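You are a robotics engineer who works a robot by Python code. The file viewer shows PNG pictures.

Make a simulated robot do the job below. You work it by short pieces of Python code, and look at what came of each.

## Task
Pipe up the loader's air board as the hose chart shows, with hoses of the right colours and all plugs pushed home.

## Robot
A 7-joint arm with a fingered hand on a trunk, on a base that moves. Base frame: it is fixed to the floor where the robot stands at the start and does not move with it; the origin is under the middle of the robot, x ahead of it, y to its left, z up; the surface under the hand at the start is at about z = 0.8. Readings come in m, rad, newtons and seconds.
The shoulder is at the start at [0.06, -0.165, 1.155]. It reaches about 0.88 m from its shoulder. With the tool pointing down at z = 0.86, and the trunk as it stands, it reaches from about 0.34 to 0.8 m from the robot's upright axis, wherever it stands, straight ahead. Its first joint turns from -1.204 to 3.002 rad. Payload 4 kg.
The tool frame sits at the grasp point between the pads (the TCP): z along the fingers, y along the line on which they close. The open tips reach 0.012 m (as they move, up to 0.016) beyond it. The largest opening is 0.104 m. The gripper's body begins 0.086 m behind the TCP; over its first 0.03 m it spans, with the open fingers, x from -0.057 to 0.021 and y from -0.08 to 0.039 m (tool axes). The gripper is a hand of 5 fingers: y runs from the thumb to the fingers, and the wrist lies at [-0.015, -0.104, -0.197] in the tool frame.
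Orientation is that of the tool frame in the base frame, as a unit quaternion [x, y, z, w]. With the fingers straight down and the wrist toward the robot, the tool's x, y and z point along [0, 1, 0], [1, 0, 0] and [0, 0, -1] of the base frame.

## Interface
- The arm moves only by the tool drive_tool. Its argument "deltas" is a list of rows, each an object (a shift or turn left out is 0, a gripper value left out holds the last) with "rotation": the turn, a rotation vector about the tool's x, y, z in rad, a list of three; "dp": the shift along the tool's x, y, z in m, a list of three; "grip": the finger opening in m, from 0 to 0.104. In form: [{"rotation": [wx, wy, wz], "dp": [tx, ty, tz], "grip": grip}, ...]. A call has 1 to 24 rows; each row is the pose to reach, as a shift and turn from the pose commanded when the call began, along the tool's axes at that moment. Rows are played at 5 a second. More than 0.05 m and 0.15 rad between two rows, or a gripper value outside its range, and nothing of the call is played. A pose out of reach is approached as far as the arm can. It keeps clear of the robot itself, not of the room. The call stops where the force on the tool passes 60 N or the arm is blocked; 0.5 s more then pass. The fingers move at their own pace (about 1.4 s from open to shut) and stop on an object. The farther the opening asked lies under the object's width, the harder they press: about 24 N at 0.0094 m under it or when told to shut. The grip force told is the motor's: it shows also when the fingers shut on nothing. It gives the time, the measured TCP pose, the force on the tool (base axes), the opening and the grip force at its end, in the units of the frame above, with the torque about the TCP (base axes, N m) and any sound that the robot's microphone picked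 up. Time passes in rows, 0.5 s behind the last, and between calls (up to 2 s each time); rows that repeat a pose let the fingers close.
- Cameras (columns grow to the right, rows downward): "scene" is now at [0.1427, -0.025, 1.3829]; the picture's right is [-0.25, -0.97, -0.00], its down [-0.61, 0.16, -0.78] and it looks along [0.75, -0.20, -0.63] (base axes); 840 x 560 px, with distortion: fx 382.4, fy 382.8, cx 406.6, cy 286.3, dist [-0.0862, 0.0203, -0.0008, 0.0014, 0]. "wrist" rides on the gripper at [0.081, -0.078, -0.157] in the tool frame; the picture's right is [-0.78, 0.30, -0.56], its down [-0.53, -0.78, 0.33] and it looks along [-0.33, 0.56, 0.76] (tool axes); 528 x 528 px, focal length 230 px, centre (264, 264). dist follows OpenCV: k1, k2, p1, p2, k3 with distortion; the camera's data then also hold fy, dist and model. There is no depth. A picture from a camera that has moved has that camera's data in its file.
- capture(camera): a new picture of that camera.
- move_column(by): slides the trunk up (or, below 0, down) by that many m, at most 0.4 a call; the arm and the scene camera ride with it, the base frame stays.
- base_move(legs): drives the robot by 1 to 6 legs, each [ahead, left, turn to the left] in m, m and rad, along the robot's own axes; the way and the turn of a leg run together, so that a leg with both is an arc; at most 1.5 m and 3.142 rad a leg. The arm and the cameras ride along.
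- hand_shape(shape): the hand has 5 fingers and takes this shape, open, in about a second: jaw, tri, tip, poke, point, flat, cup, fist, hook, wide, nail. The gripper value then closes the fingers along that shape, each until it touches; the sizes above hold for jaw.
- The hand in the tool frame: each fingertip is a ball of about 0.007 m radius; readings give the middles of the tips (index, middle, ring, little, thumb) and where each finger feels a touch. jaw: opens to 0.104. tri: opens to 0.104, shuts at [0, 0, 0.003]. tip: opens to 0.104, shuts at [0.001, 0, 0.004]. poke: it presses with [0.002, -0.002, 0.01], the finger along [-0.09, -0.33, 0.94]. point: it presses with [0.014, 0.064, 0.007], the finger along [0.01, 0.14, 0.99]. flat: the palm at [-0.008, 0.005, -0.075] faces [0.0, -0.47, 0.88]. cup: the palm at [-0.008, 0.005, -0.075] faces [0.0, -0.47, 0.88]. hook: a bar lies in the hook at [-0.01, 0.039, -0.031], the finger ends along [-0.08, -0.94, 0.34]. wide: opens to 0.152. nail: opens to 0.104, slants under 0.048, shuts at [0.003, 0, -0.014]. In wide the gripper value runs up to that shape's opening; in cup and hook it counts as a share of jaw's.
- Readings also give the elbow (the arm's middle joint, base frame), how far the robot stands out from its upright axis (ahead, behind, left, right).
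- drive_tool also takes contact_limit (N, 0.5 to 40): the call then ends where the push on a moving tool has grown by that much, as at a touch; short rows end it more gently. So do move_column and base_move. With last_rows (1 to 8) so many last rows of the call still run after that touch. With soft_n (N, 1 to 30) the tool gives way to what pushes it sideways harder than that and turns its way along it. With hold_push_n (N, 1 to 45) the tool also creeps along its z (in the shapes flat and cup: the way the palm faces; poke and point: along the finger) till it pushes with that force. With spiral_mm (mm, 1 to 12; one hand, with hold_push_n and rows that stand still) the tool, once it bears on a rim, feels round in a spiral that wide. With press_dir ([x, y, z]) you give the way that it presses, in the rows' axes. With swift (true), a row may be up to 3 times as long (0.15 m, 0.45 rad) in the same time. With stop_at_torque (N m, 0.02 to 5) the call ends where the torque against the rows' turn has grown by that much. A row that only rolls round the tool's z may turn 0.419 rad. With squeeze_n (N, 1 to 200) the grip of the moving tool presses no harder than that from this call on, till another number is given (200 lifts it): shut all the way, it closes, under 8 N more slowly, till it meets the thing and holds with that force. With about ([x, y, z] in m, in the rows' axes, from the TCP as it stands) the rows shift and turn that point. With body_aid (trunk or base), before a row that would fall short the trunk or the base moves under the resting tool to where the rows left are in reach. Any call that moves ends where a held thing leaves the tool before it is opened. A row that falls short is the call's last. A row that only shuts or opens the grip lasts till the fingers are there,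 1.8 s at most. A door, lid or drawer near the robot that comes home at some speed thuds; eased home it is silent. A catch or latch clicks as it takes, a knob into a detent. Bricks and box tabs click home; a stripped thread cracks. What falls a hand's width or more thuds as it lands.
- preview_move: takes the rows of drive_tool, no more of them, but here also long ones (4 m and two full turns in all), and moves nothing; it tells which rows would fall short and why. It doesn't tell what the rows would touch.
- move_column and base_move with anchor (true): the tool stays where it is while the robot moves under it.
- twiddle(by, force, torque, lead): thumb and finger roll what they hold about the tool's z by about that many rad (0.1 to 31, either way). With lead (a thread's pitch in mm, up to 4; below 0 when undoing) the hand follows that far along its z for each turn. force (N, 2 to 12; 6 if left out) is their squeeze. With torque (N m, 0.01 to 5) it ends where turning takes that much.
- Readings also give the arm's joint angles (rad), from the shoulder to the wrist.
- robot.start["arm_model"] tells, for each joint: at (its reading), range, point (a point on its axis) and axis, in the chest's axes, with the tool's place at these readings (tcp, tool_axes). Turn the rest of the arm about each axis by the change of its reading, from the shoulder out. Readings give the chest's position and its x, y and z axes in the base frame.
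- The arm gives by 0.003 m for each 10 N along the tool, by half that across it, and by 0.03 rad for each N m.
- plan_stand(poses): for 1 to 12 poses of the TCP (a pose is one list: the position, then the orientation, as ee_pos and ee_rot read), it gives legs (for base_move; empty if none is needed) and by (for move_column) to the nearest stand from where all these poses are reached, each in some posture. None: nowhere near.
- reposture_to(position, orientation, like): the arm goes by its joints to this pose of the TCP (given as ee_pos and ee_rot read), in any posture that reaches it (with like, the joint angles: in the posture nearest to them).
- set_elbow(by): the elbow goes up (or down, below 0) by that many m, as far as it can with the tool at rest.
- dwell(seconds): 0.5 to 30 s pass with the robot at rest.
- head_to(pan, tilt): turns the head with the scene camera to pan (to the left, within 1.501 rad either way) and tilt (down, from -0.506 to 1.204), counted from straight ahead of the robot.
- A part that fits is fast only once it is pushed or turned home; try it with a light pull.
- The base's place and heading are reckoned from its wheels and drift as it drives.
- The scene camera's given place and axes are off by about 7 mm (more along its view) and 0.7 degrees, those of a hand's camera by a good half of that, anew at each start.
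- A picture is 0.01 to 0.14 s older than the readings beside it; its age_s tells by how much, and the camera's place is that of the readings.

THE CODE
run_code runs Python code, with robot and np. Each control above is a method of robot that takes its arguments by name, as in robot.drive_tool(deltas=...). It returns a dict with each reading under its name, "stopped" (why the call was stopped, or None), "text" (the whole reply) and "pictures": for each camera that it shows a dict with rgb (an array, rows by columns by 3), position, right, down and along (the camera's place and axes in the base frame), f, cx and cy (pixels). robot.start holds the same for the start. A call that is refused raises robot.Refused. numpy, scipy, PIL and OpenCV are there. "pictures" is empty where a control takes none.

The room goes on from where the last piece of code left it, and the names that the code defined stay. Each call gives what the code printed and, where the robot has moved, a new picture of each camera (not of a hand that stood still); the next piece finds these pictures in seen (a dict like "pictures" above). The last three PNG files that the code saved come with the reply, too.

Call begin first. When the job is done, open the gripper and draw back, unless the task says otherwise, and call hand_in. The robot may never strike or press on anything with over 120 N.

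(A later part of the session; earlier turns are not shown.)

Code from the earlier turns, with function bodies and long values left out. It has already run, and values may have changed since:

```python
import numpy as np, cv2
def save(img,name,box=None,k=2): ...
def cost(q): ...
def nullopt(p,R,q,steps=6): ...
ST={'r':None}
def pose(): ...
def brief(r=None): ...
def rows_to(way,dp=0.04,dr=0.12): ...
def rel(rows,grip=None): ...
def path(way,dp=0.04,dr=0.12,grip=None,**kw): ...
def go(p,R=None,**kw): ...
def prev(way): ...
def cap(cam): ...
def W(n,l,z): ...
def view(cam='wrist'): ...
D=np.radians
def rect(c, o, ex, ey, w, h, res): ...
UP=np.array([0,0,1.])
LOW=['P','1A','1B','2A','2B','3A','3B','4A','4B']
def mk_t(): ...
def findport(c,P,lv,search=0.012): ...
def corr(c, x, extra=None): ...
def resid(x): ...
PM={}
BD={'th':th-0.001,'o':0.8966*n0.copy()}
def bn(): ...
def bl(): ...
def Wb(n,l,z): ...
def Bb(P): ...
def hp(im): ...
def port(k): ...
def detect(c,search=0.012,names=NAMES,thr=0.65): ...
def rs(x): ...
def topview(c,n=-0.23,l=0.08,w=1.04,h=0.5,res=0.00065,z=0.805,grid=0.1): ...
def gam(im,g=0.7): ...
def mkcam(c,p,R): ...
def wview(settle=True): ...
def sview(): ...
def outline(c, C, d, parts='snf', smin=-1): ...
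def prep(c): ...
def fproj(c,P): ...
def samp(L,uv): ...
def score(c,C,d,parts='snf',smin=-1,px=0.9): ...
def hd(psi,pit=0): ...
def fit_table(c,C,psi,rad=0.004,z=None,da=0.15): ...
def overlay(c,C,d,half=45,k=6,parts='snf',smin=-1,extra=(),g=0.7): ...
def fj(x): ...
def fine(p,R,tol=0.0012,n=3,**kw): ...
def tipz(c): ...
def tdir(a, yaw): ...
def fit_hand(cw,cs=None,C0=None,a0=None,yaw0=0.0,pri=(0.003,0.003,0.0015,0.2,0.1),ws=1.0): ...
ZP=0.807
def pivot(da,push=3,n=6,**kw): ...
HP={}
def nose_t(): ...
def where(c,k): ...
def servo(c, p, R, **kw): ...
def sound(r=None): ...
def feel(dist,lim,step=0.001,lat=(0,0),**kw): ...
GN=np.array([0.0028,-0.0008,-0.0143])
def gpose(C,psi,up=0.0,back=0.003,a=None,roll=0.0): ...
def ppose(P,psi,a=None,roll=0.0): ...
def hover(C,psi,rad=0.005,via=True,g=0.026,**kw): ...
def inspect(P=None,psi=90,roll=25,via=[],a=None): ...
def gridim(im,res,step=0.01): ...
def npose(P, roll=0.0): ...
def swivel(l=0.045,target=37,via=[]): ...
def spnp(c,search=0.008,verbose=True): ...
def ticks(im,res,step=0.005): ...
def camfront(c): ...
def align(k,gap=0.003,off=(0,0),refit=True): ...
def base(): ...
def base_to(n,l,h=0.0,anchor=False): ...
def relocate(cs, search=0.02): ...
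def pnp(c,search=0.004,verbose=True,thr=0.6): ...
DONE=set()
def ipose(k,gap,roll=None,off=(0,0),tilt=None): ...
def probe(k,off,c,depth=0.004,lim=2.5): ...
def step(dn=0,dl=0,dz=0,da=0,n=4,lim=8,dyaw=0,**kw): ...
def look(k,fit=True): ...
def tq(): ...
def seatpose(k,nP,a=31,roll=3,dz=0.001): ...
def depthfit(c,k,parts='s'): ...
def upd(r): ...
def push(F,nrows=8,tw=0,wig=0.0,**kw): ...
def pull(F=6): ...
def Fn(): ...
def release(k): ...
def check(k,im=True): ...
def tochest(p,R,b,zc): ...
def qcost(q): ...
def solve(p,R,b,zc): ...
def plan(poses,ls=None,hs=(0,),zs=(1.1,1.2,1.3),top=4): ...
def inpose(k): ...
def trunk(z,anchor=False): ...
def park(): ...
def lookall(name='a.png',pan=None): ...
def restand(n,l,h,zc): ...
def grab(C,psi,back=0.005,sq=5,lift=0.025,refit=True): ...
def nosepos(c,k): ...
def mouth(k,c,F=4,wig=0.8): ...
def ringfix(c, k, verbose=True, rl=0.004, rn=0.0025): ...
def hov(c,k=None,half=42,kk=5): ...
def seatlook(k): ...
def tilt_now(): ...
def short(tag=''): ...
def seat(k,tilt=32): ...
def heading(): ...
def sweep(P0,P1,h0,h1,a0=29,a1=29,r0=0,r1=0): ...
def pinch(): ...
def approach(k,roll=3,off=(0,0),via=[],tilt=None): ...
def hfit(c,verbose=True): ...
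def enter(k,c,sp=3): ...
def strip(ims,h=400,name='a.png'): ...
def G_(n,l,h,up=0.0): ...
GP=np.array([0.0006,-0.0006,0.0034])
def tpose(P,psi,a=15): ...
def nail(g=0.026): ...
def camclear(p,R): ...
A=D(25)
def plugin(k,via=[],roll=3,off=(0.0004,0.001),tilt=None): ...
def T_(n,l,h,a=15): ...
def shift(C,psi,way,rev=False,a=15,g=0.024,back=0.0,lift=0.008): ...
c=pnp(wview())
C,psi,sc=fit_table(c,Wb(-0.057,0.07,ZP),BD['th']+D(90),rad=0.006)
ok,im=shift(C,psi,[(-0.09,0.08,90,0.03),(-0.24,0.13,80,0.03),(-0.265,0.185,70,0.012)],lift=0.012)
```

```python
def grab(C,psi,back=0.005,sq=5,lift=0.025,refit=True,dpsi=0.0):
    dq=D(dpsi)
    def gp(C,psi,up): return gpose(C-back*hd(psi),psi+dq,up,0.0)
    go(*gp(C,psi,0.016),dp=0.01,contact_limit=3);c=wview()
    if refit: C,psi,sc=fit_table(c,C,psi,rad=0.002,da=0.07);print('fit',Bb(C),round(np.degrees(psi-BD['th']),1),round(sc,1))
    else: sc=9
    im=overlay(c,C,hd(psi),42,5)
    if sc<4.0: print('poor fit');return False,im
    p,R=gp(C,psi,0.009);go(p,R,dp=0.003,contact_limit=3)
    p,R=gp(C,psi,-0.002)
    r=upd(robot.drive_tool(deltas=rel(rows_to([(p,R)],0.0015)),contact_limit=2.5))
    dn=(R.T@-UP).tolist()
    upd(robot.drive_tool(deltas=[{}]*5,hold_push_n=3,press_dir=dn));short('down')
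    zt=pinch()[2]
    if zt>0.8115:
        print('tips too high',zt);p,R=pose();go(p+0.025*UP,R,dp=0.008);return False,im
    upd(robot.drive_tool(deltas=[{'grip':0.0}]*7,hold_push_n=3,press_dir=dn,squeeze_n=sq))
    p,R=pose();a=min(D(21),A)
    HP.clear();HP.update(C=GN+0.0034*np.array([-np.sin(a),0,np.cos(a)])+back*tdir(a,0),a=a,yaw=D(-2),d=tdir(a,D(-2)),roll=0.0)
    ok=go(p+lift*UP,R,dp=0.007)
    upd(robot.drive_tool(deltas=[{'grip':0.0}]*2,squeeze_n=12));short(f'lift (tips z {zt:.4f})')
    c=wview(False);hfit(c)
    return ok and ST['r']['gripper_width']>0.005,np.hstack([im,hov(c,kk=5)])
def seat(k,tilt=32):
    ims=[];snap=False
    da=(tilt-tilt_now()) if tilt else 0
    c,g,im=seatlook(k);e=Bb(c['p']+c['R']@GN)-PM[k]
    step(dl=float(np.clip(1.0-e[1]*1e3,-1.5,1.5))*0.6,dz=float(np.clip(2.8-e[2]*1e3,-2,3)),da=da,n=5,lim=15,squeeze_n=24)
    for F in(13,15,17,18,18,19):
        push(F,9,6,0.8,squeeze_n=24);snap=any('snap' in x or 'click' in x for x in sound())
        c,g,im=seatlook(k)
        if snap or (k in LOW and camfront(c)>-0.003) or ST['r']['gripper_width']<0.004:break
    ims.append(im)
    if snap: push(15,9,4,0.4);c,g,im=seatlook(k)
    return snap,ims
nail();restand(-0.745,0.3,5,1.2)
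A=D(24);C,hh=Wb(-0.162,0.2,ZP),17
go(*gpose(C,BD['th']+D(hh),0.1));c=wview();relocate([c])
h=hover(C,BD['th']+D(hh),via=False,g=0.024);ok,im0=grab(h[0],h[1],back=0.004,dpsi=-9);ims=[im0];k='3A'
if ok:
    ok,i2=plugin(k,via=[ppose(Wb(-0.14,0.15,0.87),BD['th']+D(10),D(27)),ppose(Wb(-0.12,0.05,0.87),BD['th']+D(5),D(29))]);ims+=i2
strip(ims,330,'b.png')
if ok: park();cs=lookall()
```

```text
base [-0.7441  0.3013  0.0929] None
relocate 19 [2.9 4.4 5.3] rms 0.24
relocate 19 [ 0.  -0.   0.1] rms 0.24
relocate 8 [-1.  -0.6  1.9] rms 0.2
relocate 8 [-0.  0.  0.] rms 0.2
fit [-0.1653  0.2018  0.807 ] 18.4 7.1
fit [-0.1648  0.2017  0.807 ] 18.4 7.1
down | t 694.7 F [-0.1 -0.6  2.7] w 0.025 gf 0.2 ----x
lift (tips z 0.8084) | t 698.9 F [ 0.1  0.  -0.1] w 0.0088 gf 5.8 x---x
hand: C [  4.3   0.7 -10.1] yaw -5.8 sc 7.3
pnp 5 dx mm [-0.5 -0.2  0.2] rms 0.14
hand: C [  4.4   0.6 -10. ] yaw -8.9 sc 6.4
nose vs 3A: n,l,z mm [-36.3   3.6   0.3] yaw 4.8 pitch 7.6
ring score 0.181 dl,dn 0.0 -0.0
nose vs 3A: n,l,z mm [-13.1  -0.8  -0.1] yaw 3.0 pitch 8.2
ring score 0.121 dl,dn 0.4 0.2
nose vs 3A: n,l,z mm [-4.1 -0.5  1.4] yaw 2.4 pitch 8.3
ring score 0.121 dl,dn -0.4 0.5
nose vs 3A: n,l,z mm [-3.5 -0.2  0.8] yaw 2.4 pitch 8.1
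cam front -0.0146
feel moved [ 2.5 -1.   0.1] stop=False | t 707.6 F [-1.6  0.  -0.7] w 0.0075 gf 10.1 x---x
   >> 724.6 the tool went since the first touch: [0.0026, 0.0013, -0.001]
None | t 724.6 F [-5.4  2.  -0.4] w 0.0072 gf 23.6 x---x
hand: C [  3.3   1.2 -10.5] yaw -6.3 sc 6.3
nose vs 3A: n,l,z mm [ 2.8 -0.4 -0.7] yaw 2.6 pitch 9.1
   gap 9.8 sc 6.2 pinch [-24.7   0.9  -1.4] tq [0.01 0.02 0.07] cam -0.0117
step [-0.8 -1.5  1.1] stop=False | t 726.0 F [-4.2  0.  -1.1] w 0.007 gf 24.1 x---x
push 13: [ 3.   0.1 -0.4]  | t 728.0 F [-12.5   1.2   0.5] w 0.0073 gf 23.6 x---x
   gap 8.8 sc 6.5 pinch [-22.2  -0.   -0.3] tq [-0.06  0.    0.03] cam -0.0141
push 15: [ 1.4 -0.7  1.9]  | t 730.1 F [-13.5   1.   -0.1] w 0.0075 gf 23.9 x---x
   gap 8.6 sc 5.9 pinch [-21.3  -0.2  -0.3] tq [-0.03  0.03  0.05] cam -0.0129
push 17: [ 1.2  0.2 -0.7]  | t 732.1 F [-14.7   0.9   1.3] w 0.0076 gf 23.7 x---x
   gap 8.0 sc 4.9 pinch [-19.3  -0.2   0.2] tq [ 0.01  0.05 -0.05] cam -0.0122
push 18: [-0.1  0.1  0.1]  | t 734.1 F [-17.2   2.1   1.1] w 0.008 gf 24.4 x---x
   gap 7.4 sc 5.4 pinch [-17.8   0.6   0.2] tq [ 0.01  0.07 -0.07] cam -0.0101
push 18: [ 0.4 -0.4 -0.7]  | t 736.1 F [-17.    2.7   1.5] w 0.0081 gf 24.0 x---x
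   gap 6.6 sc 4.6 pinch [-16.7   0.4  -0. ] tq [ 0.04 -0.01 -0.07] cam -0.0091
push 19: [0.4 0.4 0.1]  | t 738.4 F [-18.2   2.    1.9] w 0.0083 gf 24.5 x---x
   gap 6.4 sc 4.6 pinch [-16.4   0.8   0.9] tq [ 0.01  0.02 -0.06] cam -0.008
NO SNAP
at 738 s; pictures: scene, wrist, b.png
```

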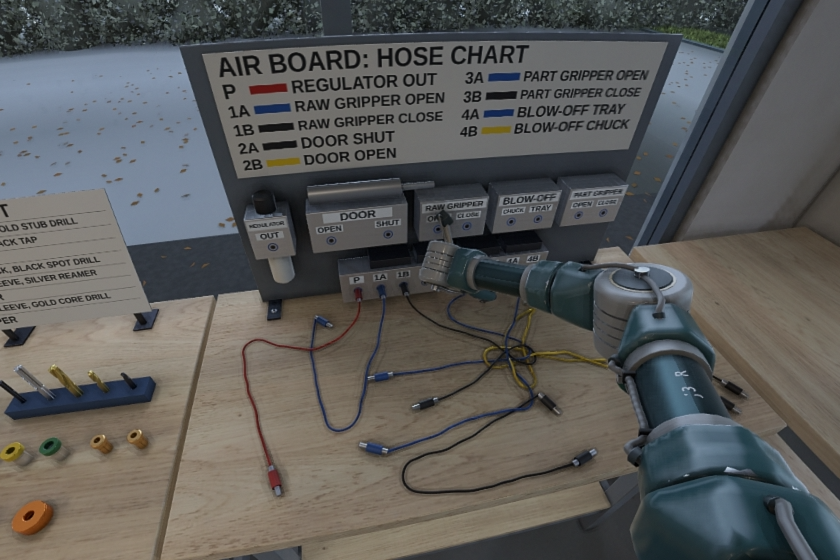

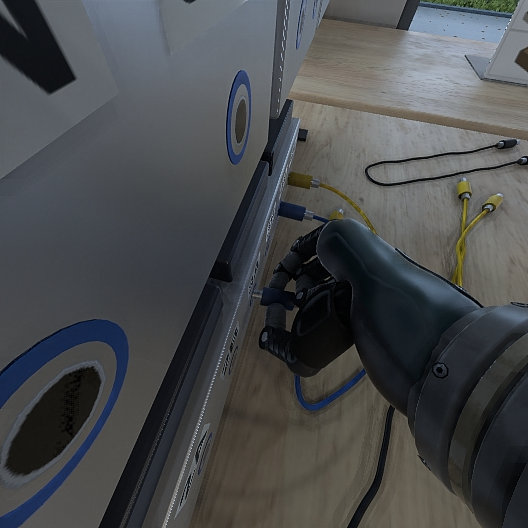

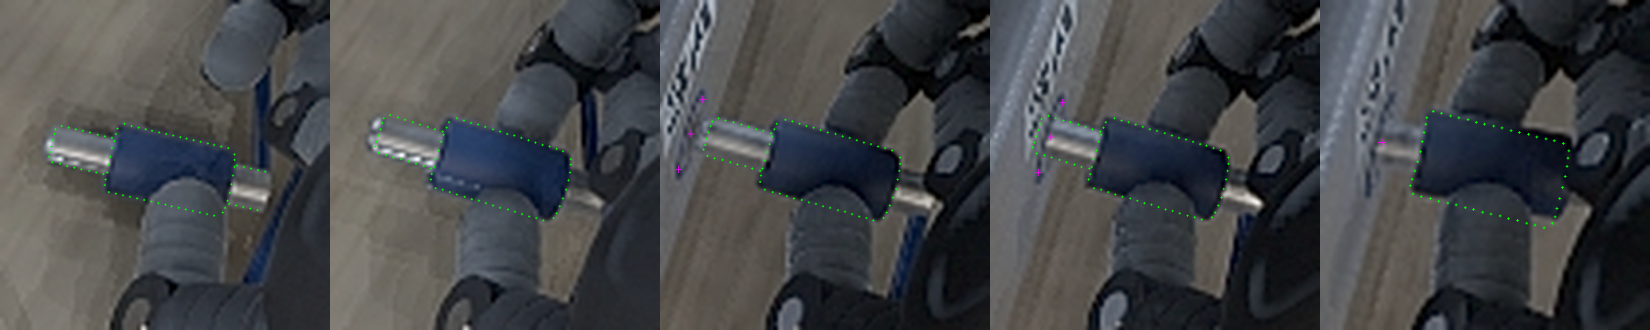

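```python
def unload():
    for i in range(3):
        f=Fn()
        if abs(f)<3:break
        step(dn=f*0.42,lim=40,n=2)
def regrip(k,roll=3):
    unload();a=31 if k in LOW else 25
    upd(robot.drive_tool(deltas=[{'grip':0.02}]))
    c=pnp(wview(),verbose=False);g,sc=depthfit(c,k);print('gap',g,sc)
    for i in range(2):
        servo(c,*seatpose(k,-(g+0.0125+0.0065),a=a,roll=roll,dz=0.0032),dp=0.003,contact_limit=6)
        c=ringfix(pnp(wview(),verbose=False),k);print('pinch',np.round((Bb(c['p']+c['R']@GN)-PM[k])*1e3,1))
    upd(robot.drive_tool(deltas=[{'grip':0.0}]*5,squeeze_n=8));short('shut')
def seat(k,tilt=32,Fs=(12,14,16,17,17)):
    ims=[];snap=False
    da=(tilt-tilt_now()) if tilt else 0
    c,g,im=seatlook(k);g0=g;stuck=0
    for F in Fs:
        e=(Bb(c['p']+c['R']@GN)-PM[k])*1e3
        dz=float(np.clip(2.8-e[2],-3,4));dl=float(np.clip(0.8-e[1],-2,2))
        if abs(dz)>1.0 or abs(dl)>1.2 or abs(da)>0.5:
            step(dl=dl*0.7,dz=dz*1.1,da=da,n=4,lim=15,squeeze_n=24);da=0
        push(F,9,6,0.8,squeeze_n=24);snap=any('snap' in x or 'click' in x for x in sound())
        c,g,im=seatlook(k);e=(Bb(c['p']+c['R']@GN)-PM[k])
        if snap or (k in LOW and camfront(c)>-0.004) or ST['r']['gripper_width']<0.004:break
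        if -e[0]-g<0.0115:print('slid forward');break
    ims.append(im)
    if snap: push(15,9,4,0.4);c,g,im=seatlook(k)
    return snap,ims
def finish(k,roll=3):
    snap,ims=seat(k,32 if k in LOW else 0)
    if not snap:
        c,g,im=seatlook(k)
        if g<0.0085 and ST['r']['gripper_width']>0.004:
            regrip(k,roll);snap,i2=seat(k,32 if k in LOW else 0);ims+=i2
    if not snap:print('NO SNAP');return False,ims
    release(k);DONE.add(k);ims.append(check(k));return True,ims
def plugin(k,via=[],roll=3,off=(0.0004,0.001),tilt=None):
    c,ims=approach(k,roll,off,via,tilt)
    if c is None:return False,ims
    c,e=enter(k,c);ims.append(hov(c,k))
    if e[0]<0.002:print('NOT IN');return False,ims
    ok,i2=finish(k,roll);return ok,ims+i2[-1:]
regrip(k);ok,ims=finish(k)
strip(ims,330,'b.png')
if ok: park();cs=lookall()
```

```text
step [-2.  -0.2  0.3] stop=False | t 739.0 F [-6.3  1.5  1.3] w 0.0077 gf 24.2 x---x
step [-1.3 -0.3  1.1] stop=False | t 740.4 F [-0.1  0.7  2. ] w 0.0064 gf 10.6 x---x
gap 0.008200000000000004 8.786612
ring score 0.151 dl,dn 0.0 0.5
pinch [-26.7  -1.   -0.2]
ring score 0.131 dl,dn 0.4 -0.0
pinch [-26.2   0.6   2.9]
shut | t 748.2 F [-0.  -0.1  0.4] w 0.0077 gf 7.9 x---x
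   gap 8.0 sc 5.6 pinch [-26.2   1.2   3.2] tq [0.01 0.01 0.02] cam -0.0204
step [-0.6 -0.5 -0.4] stop=False | t 749.2 F [ 2.4  0.1 -0.7] w 0.0058 gf 24.0 x---x
push 12: [ 3.4  0.6 -0.5]  | t 751.3 F [-12.3  -0.3   1.9] w 0.0062 gf 24.2 x---x
   gap 7.2 sc 6.5 pinch [-23.8   0.8   3. ] tq [-0.01  0.01 -0.08] cam -0.02
push 14: [ 0.  -1.4  1. ]  | t 753.4 F [-13.8   0.    1.4] w 0.0062 gf 23.8 x---x
   gap 6.4 sc 6.2 pinch [-22.8   0.8   3. ] tq [-0.02  0.04 -0.05] cam -0.0185
push 16: [ 2.2 -0.6 -0.4]  | t 755.4 F [-14.5   2.    1. ] w 0.0065 gf 23.8 x---x
   gap 5.8 sc 6.8 pinch [-21.9   0.2   2.8] tq [0.01 0.03 0.03] cam -0.0175
push 17: [1.4 0.9 0.5]  | t 757.4 F [-15.1   0.1   1.4] w 0.0066 gf 24.2 x---x
   gap 5.0 sc 6.4 pinch [-20.5   1.    3.5] tq [-0.04 -0.01 -0.09] cam -0.0164
push 17: [ 0.2 -0.6 -0. ]  | t 759.5 F [-18.2   0.2   1.6] w 0.0066 gf 24.2 x---x
   gap 3.6 sc 6.5 pinch [-18.9   0.5   3.8] tq [-0.05  0.08 -0.12] cam -0.0146
   gap 3.6 sc 6.5 pinch [-18.8   0.5   3.7] tq [-0.05  0.08 -0.12] cam -0.0146
step [-0.9  0.3  1. ] stop=False | t 760.3 F [-1.6 -0.3  1.1] w 0.0062 gf 23.8 x---x
gap 0.0032000000000000023 7.4681787
ring score 0.12 dl,dn 0.6 0.5
pinch [-22.6  -0.5   2.2]
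ring score 0.111 dl,dn 0.4 0.2
pinch [-21.9   0.6   3.7]
shut | t 766.8 F [-0.8  0.   0.8] w 0.0082 gf 8.3 x---x
   gap 3.4 sc 6.0 pinch [-21.7   1.6   3.8] tq [-0.06 -0.01 -0.04] cam -0.0156
step [ 0.4 -0.8 -1.6] stop=False | t 767.8 F [-3.4  1.   2.4] w 0.0062 gf 24.4 x---x
push 12: [1.3 0.2 0.7]  | t 769.8 F [-11.2   0.9   3.9] w 0.0071 gf 24.4 x---x
   gap 2.8 sc 6.8 pinch [-19.7   0.9   3.1] tq [-0.04  0.04 -0.08] cam -0.0162
   >> 771.8 heard: snap
push 14: [ 2.2 -0.1  0.8]  | t 771.8 F [-12.    1.    2.7] w 0.007 gf 23.9 x---x
   gap 1.6 sc 6.1 pinch [-18.2   0.9   2.9] tq [-0.07  0.02  0.03] cam -0.0138
push 15: [0.3 0.2 0.6]  | t 773.8 F [-14.8   2.5   2.5] w 0.0071 gf 24.0 x---x
   gap 1.0 sc 6.2 pinch [-17.4   1.    3.2] tq [-0.02  0.05 -0.01] cam -0.013
step [-1.3  0.1 -0.1] stop=False | t 774.4 F [-6.5  0.2  3.8] w 0.0071 gf 24.1 x---x
step [-0.7  0.4 -1.3] stop=False | t 775.1 F [ 1.8 -0.3  2.3] w 0.0071 gf 23.8 x---x
released | t 779.0 F [ 0.8  0.4 -0.8] w 0.0193 gf 0.1 
pnp 6 dx mm [-0.  -0.8 -0.4] rms 0.04
CHECK 3A gap 1.2 sc 7.5
at 783 s; pictures: scene, wrist, b.png, a.png
```

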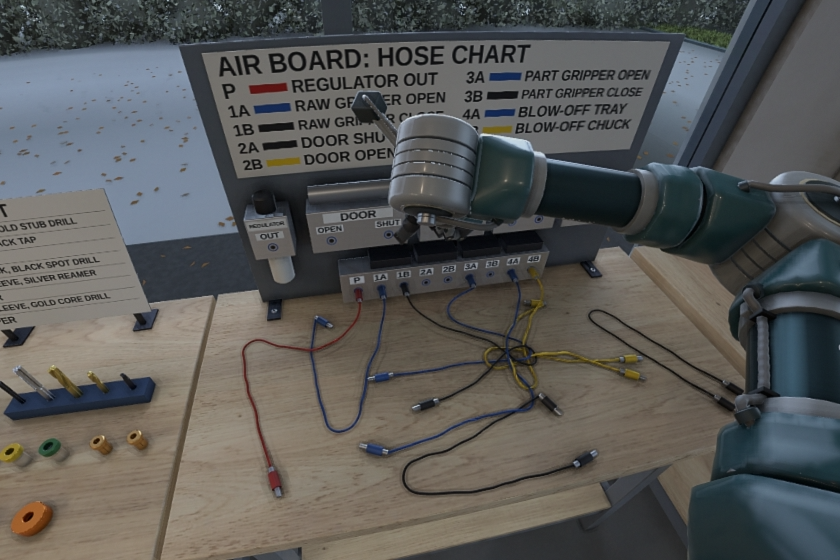

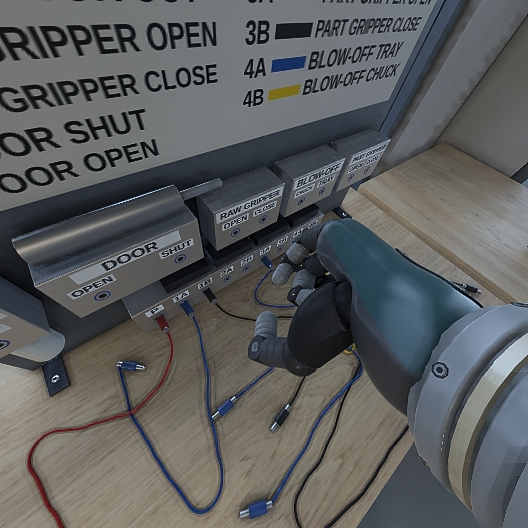

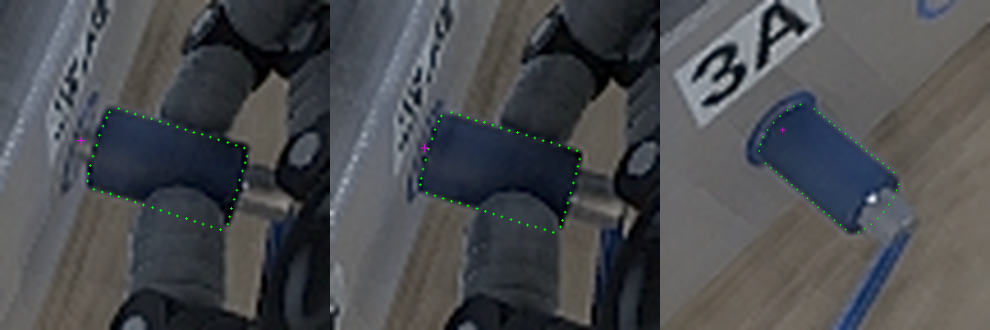

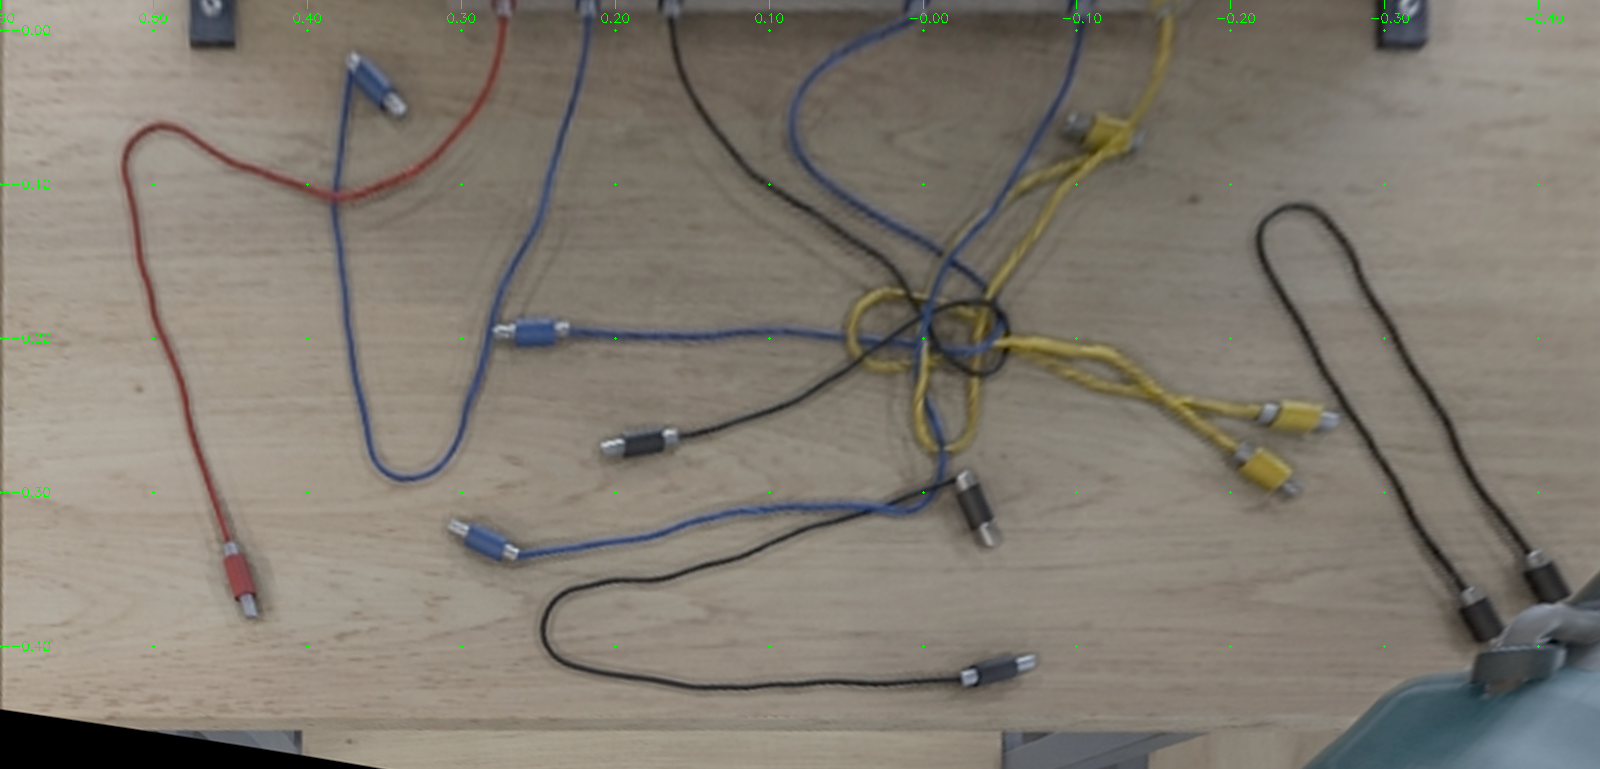

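```python
def push(F,nrows=9,tw=0,wig=0.0,**kw):
    p,R=pose();d=R.T@bn();u=R.T@bl();v=R.T@UP;rows=[]
    if tw>=6:nrows=17;tw=7
    for i in range(nrows):
        ph=2*np.pi*(i+1)/8;last=i>=nrows-1
        rows.append({'rotation':(d*D(tw)*np.sin(ph)*(not last)).tolist(),'dp':((u*np.sin(ph)+v*np.sin(2*ph)*0.7)*wig*1e-3*(not last)).tolist()})
    r=upd(robot.drive_tool(deltas=rows,hold_push_n=F,press_dir=d.tolist(),about=(GN+0.003*(-v)).tolist(),**kw))
    p1,R1=pose();short(f"push {F}: {np.round((Bb(p1+R1@GN)-Bb(p+R@GN))*1e3,1)} {r['stopped'] or ''}")
restand(-0.745,0.15,8,1.2)
go(*tpose(Wb(-0.14,-0.1,0.93),BD['th']+D(20),25));upd(robot.hand_shape(shape='tip'));upd(robot.drive_tool(deltas=[{'grip':0.003}],squeeze_n=5))
c=wview();relocate([c])
go(*tpose(Wb(-0.11,-0.15,0.885),BD['th']+D(20),25));c=pnp(wview())
save(gam(topview(c,-0.085,-0.11,0.18,0.15,0.00025,z=ZP,grid=0.02)),'a.png',k=1)
```

```text
base [-0.7433  0.1501  0.1526] None
relocate 19 [1.6 0.9 0.5] rms 0.18
relocate 19 [0. 0. 0.] rms 0.18
relocate 5 [-0.7  0.7 -1.1] rms 0.15
relocate 5 [ 0. -0. -0.] rms 0.15
pnp 4 dx mm [-0.1 -0.5  0.7] rms 0.04
at 797 s; pictures: scene, wrist, a.png
```

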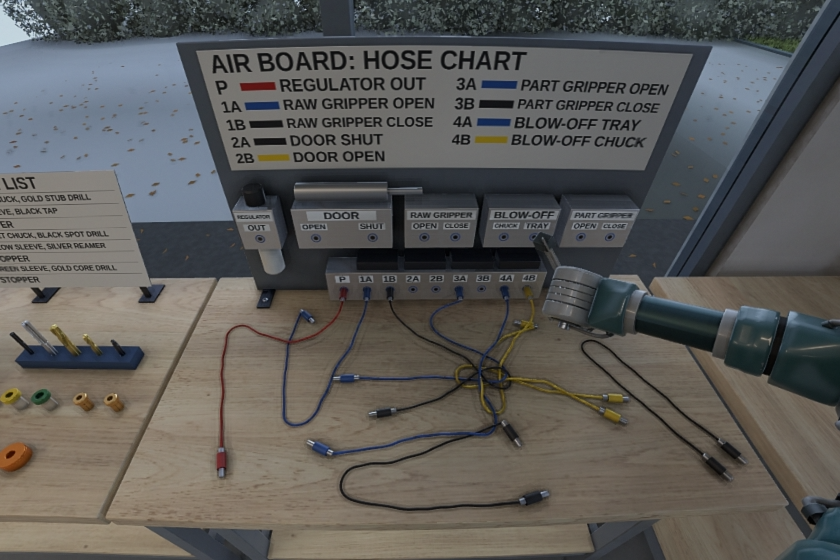

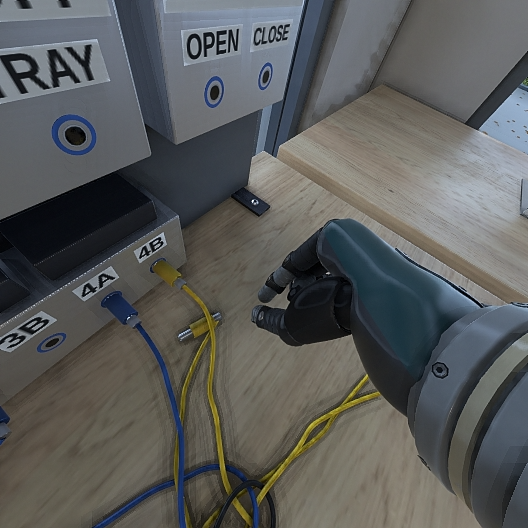

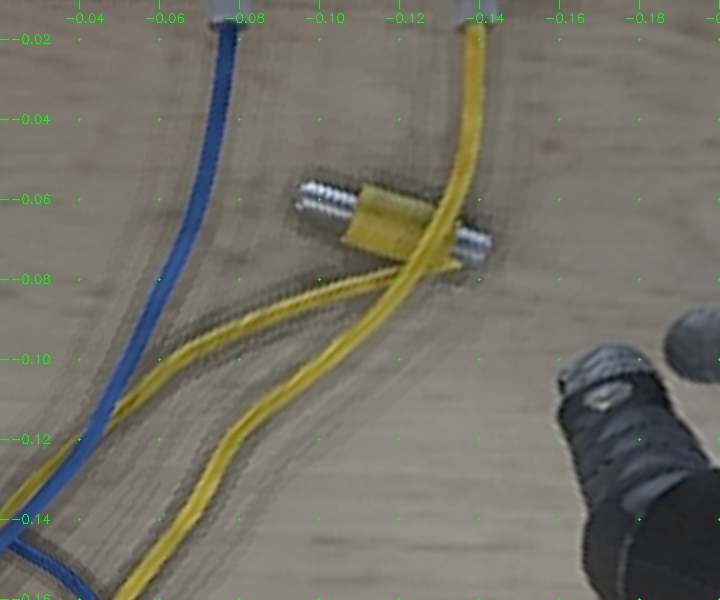

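```python
hh=BD['th']+D(5)
def TP(n,l,z,a=28): return tpose(Wb(n,l,z),hh,a)
go(*TP(-0.07,-0.084,0.875));wview();go(*TP(-0.068,-0.084,0.835),dp=0.008,contact_limit=3);short();wview()
go(*TP(-0.066,-0.078,0.82),dp=0.004,contact_limit=3);short();wview()
go(*TP(-0.066,-0.078,0.806),dp=0.0015,contact_limit=2.5);short();p,R=pose();zt=(p+R@GP)[2];print(zt)
c0=wview();ims=[np.array(save(gam(c0['rgb']),None,(180,200,380,400),2))]
if zt<0.812:
    z=zt+0.0015
    path([TP(-0.066,-0.078,z),TP(-0.052,-0.08,z),TP(-0.052,-0.105,z)],dp=0.004,contact_limit=5);short();c=wview();ims.append(np.array(save(gam(c['rgb']),None,(180,200,380,400),2)))
    path([TP(-0.06,-0.15,z)],dp=0.004,contact_limit=5);short();c=wview();ims.append(np.array(save(gam(c['rgb']),None,(180,200,380,400),2)))
strip(ims,400)
```

```text
| t 800.7 F [-0.6 -0.6 -0.1] w 0.003 gf 0.1 
 | t 802.4 F [-0.5 -1.   0.5] w 0.003 gf 0.0 
STOPPED: stopped in row 10: the force on the tool changed by as much as was asked; the commanded pose now lies on the row's line, as far along as the tool got
 | t 805.4 F [-0.3 -0.3  0.1] w 0.0033 gf 0.0 ----x
0.8106701889088602
 | t 808.9 F [-1.3  0.8 -0.4] w 0.0021 gf 0.0 
STOPPED: stopped in row 8: the force on the tool changed by as much as was asked; the commanded pose now lies on the row's line, as far along as the tool got
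 | t 811.6 F [0.8 3.3 1.6] w 0.0034 gf 0.0
at 812 s; pictures: scene, wrist, a.png
```

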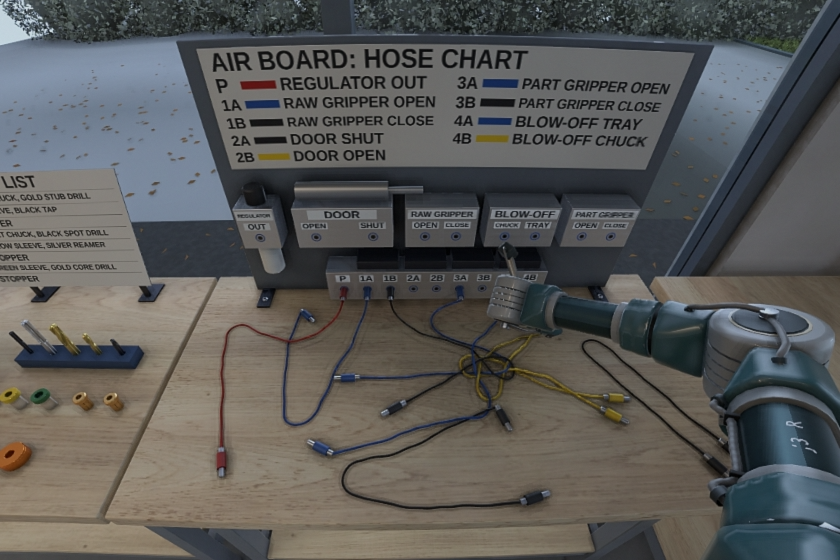

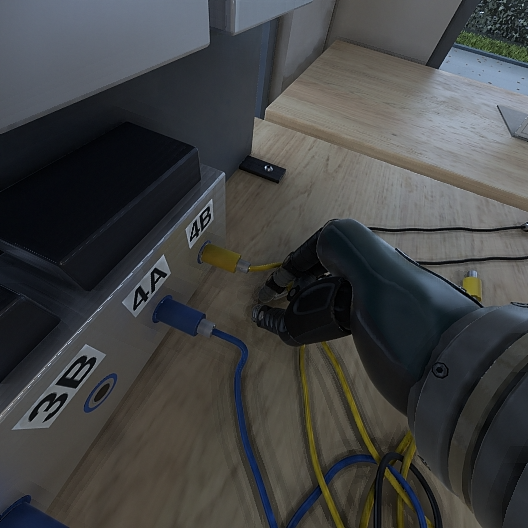

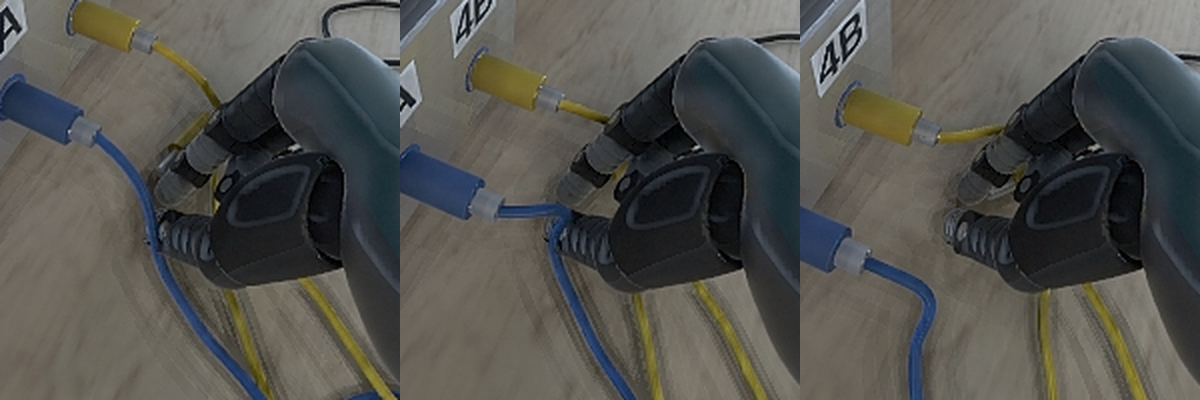

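```python
p,R=pose();print(Bb(p+R@GP))
path([(p+0.02*bl()+0.003*UP,R),(p+0.03*bl()+0.03*UP-0.012*bn(),R),(p+0.03*bl()+0.08*UP-0.03*bn(),R)],dp=0.008,contact_limit=4);short()
go(*tpose(Wb(-0.14,-0.17,0.90),BD['th']+D(20),25));c=pnp(wview())
save(gam(topview(c,-0.12,-0.11,0.28,0.22,0.00035,z=ZP,grid=0.02)),'a.png',k=1)
```

```text
[-0.0544 -0.1239  0.8116]
 | t 816.9 F [-0.2 -0.5 -0.4] w 0.0027 gf 0.0 
pnp 3 dx mm [-0.9  0.8  0.5] rms 0.03
at 819 s; pictures: scene, wrist, a.png
```

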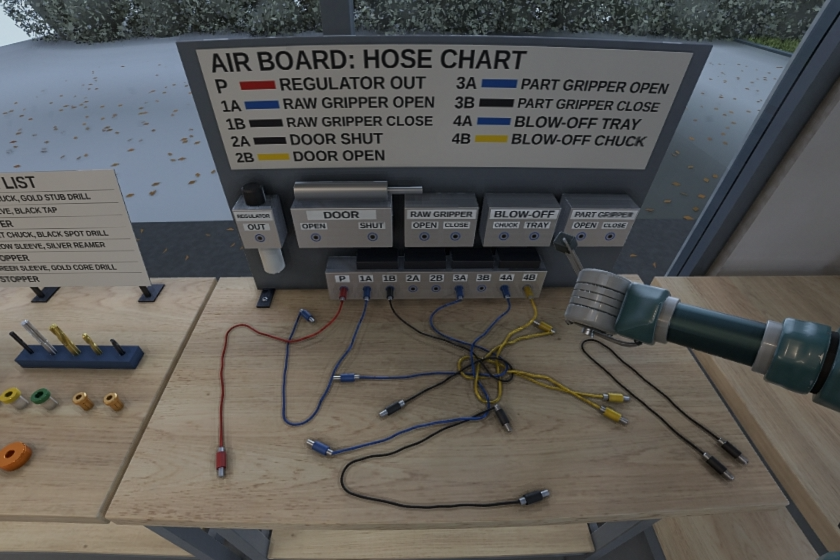

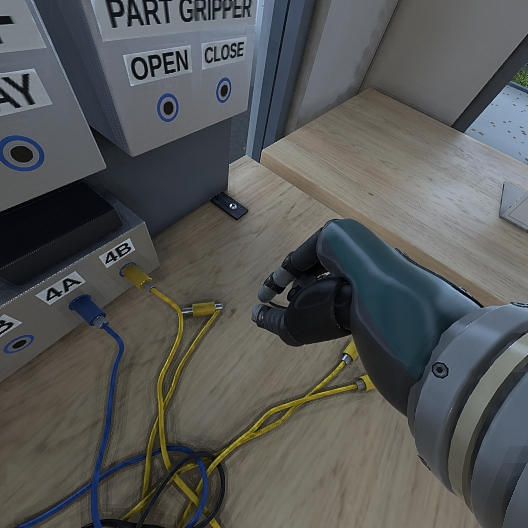

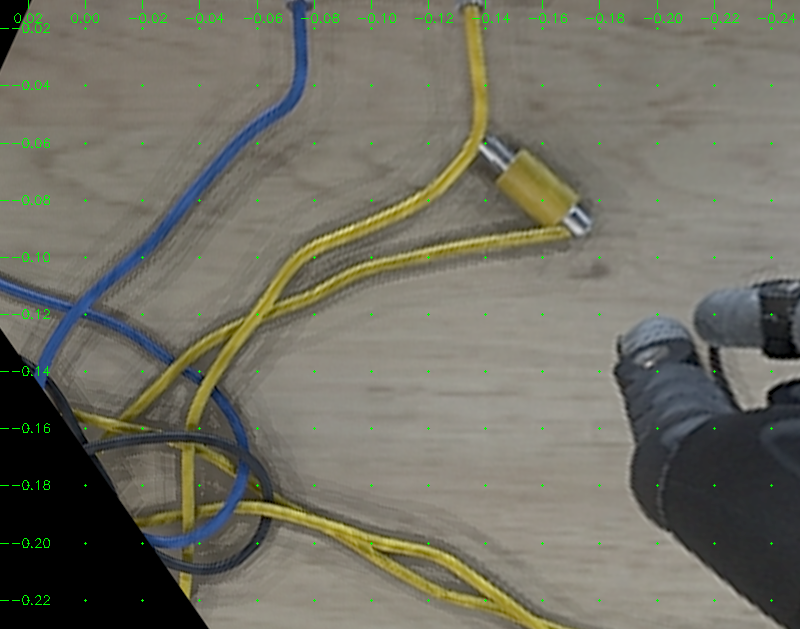

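```python
go(*tpose(Wb(-0.2,-0.15,0.98),BD['th']+D(0),25));nail();base_to(-0.745,0.08,D(14));trunk(1.28)
c=wview();cs=sview();relocate([c,cs])
A=D(24);C,hh=Wb(-0.357,-0.407,ZP),-152
w1=sweep(pinch(),C+0.09*UP,round(np.degrees(heading())),hh,25,24);w4=sweep(C+0.06*UP,Wb(-0.17,-0.08,0.885),hh,0,24,29)
print(prev(w1+[gpose(C,BD['th']+D(hh))]+w4+[inpose('3B')]))
save(gam(topview(spnp(cs),-0.25,-0.2,0.6,0.46,0.0008)),'a.png',k=1)
```

```text
base [-0.7421  0.0785  0.2451] None
relocate 15 [ 0.4 -1.  -3.3] rms 0.28
relocate 15 [ 0.  0. -0.] rms 0.28
every row is in reach
fingertips at the last pose, as now bent (base frame): [[0.841, -0.27, 0.847], [0.821, -0.241, 0.872], [0.804, -0.234, 0.871], [0.792, -0.229, 0.871], [0.851, -0.23, 0.851]]
spnp 10 [0.  1.3 0. ] [ 0.0013  0.0003 -0.0031] rms 0.09
at 827 s; pictures: scene, wrist, a.png
```

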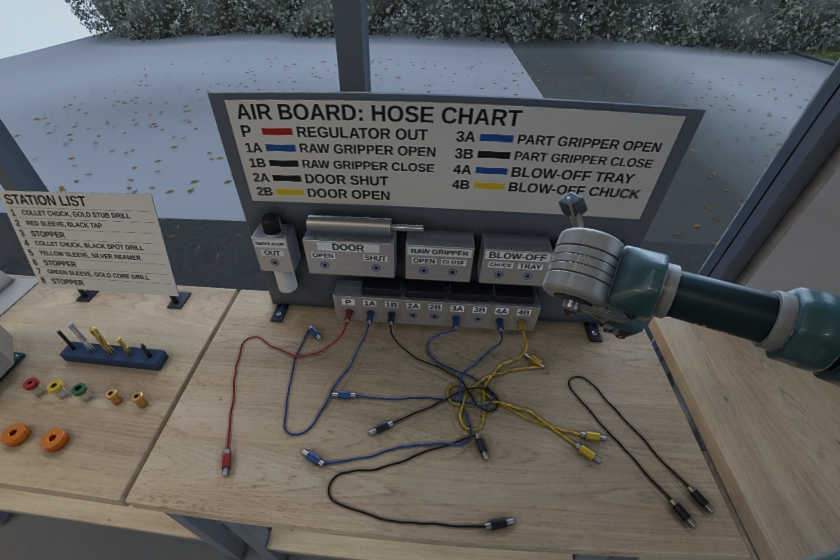

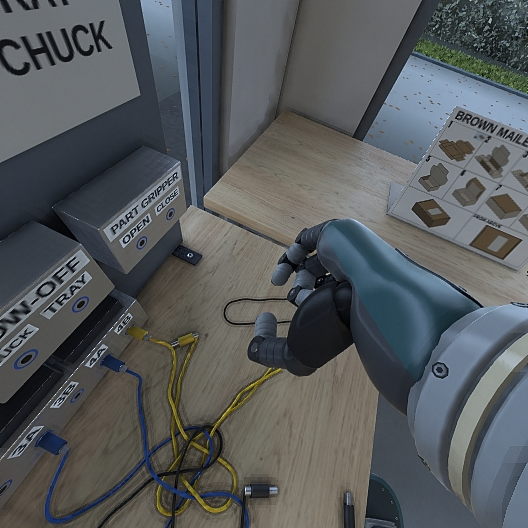

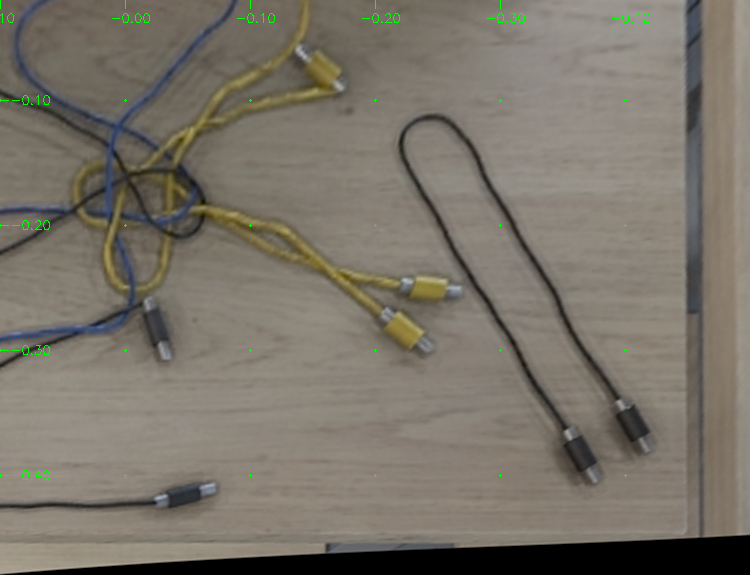

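```python
import time
ok=path(w1);print(ok)
h=hover(C,BD['th']+D(hh),via=False)
if h is not None:
    strip([overlay(h[3],h[0],hd(h[1]),60,4)],500,'a.png')
```

```text
True
fit [-0.3573 -0.4063  0.807 ] -150.5 6.7
at 834 s; pictures: scene, wrist, a.png
```

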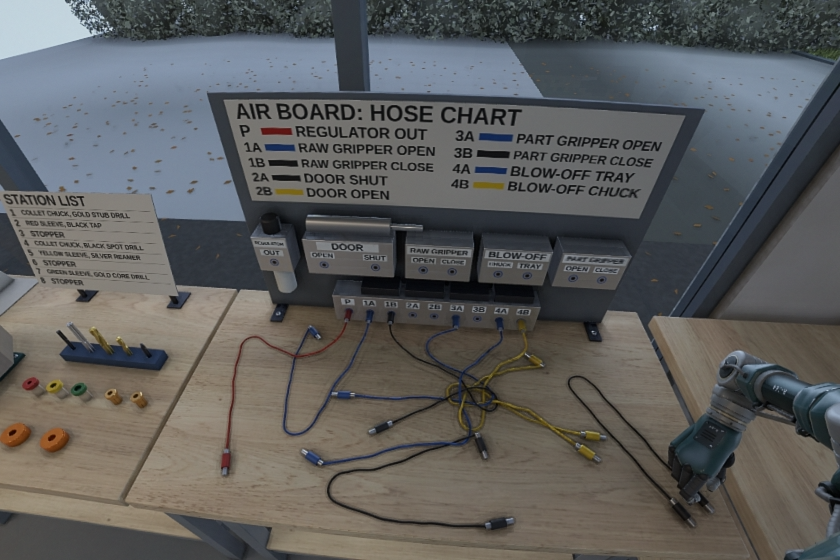

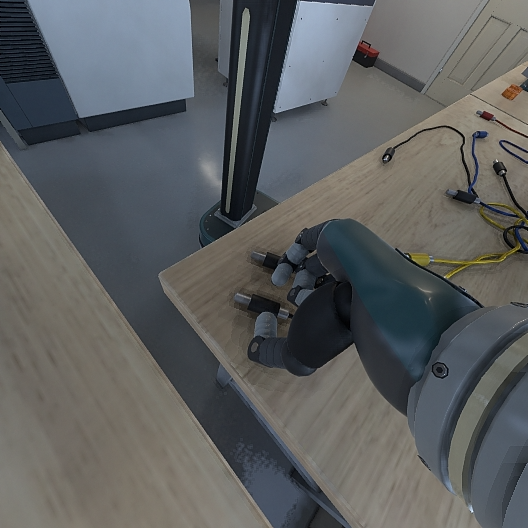

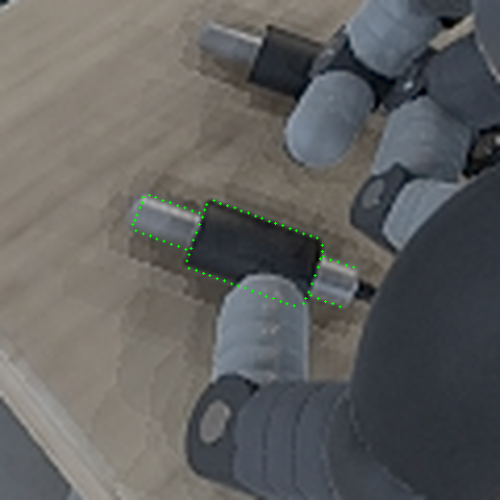

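```python
ok,im0=grab(h[0],h[1]);print(ok)
strip([im0],400,'a.png')
```

```text
fit [-0.3579 -0.4061  0.807 ] -149.5 6.6
down | t 840.4 F [0.4 0.4 1.8] w 0.0276 gf 0.1 -x--x
lift (tips z 0.8078) | t 844.6 F [-0.  -0.2 -0.2] w 0.0096 gf 5.2 x---x
hand: C [ 4.8  0.5 -9.9] yaw -2.6 sc 7.1
True
at 845 s; pictures: scene, wrist, a.png
```

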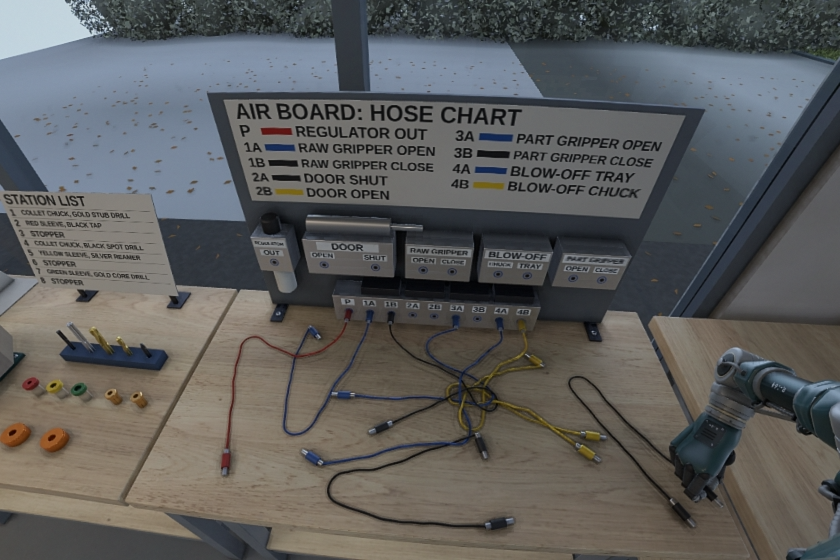

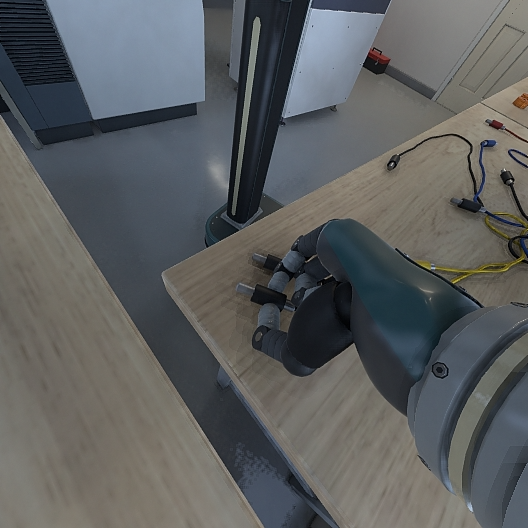

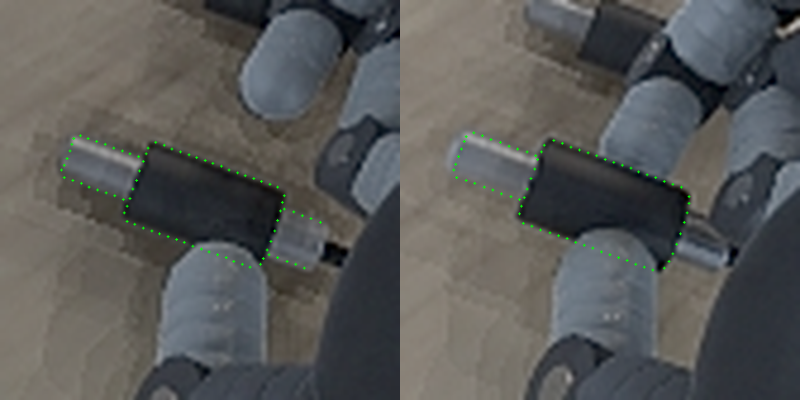

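```python
for p,R in w4: print(Bb(p+R@GN))
c,ims=approach('3B',8,(0.0004,0.001),w4,None)
brief() if False else short('appr')
strip(ims,450,'a.png')
```

```text
[-0.3103 -0.3252  0.8715]
[-0.2635 -0.2435  0.876 ]
[-0.2167 -0.1617  0.8805]
[-0.17  -0.08   0.885]
pnp 2 dx mm [ 0.3 -0.4  0.6] rms 0.04
hand: C [ 5.2  0.6 -9.7] yaw -2.9 sc 6.9
nose vs 3B: n,l,z mm [-35.3  -1.8   1.4] yaw -1.0 pitch 8.0
ring score 0.191 dl,dn -0.4 0.5
nose vs 3B: n,l,z mm [-13.3   0.6   0.4] yaw -1.6 pitch 7.8
ring score 0.149 dl,dn 0.0 -0.3
nose vs 3B: n,l,z mm [-4.7  1.6  0.5] yaw -0.3 pitch 7.8
ring score 0.141 dl,dn 0.4 -0.3
nose vs 3B: n,l,z mm [-4.5  1.5  0.1] yaw 0.5 pitch 7.8
ring score 0.134 dl,dn 0.6 -0.3
nose vs 3B: n,l,z mm [-4.1 -0.5  2. ] yaw -0.5 pitch 8.3
cam front -0.0171
appr | t 858.5 F [-0.  -0.2 -0.2] w 0.0078 gf 8.8 x---x
at 859 s; pictures: scene, wrist, a.png
```

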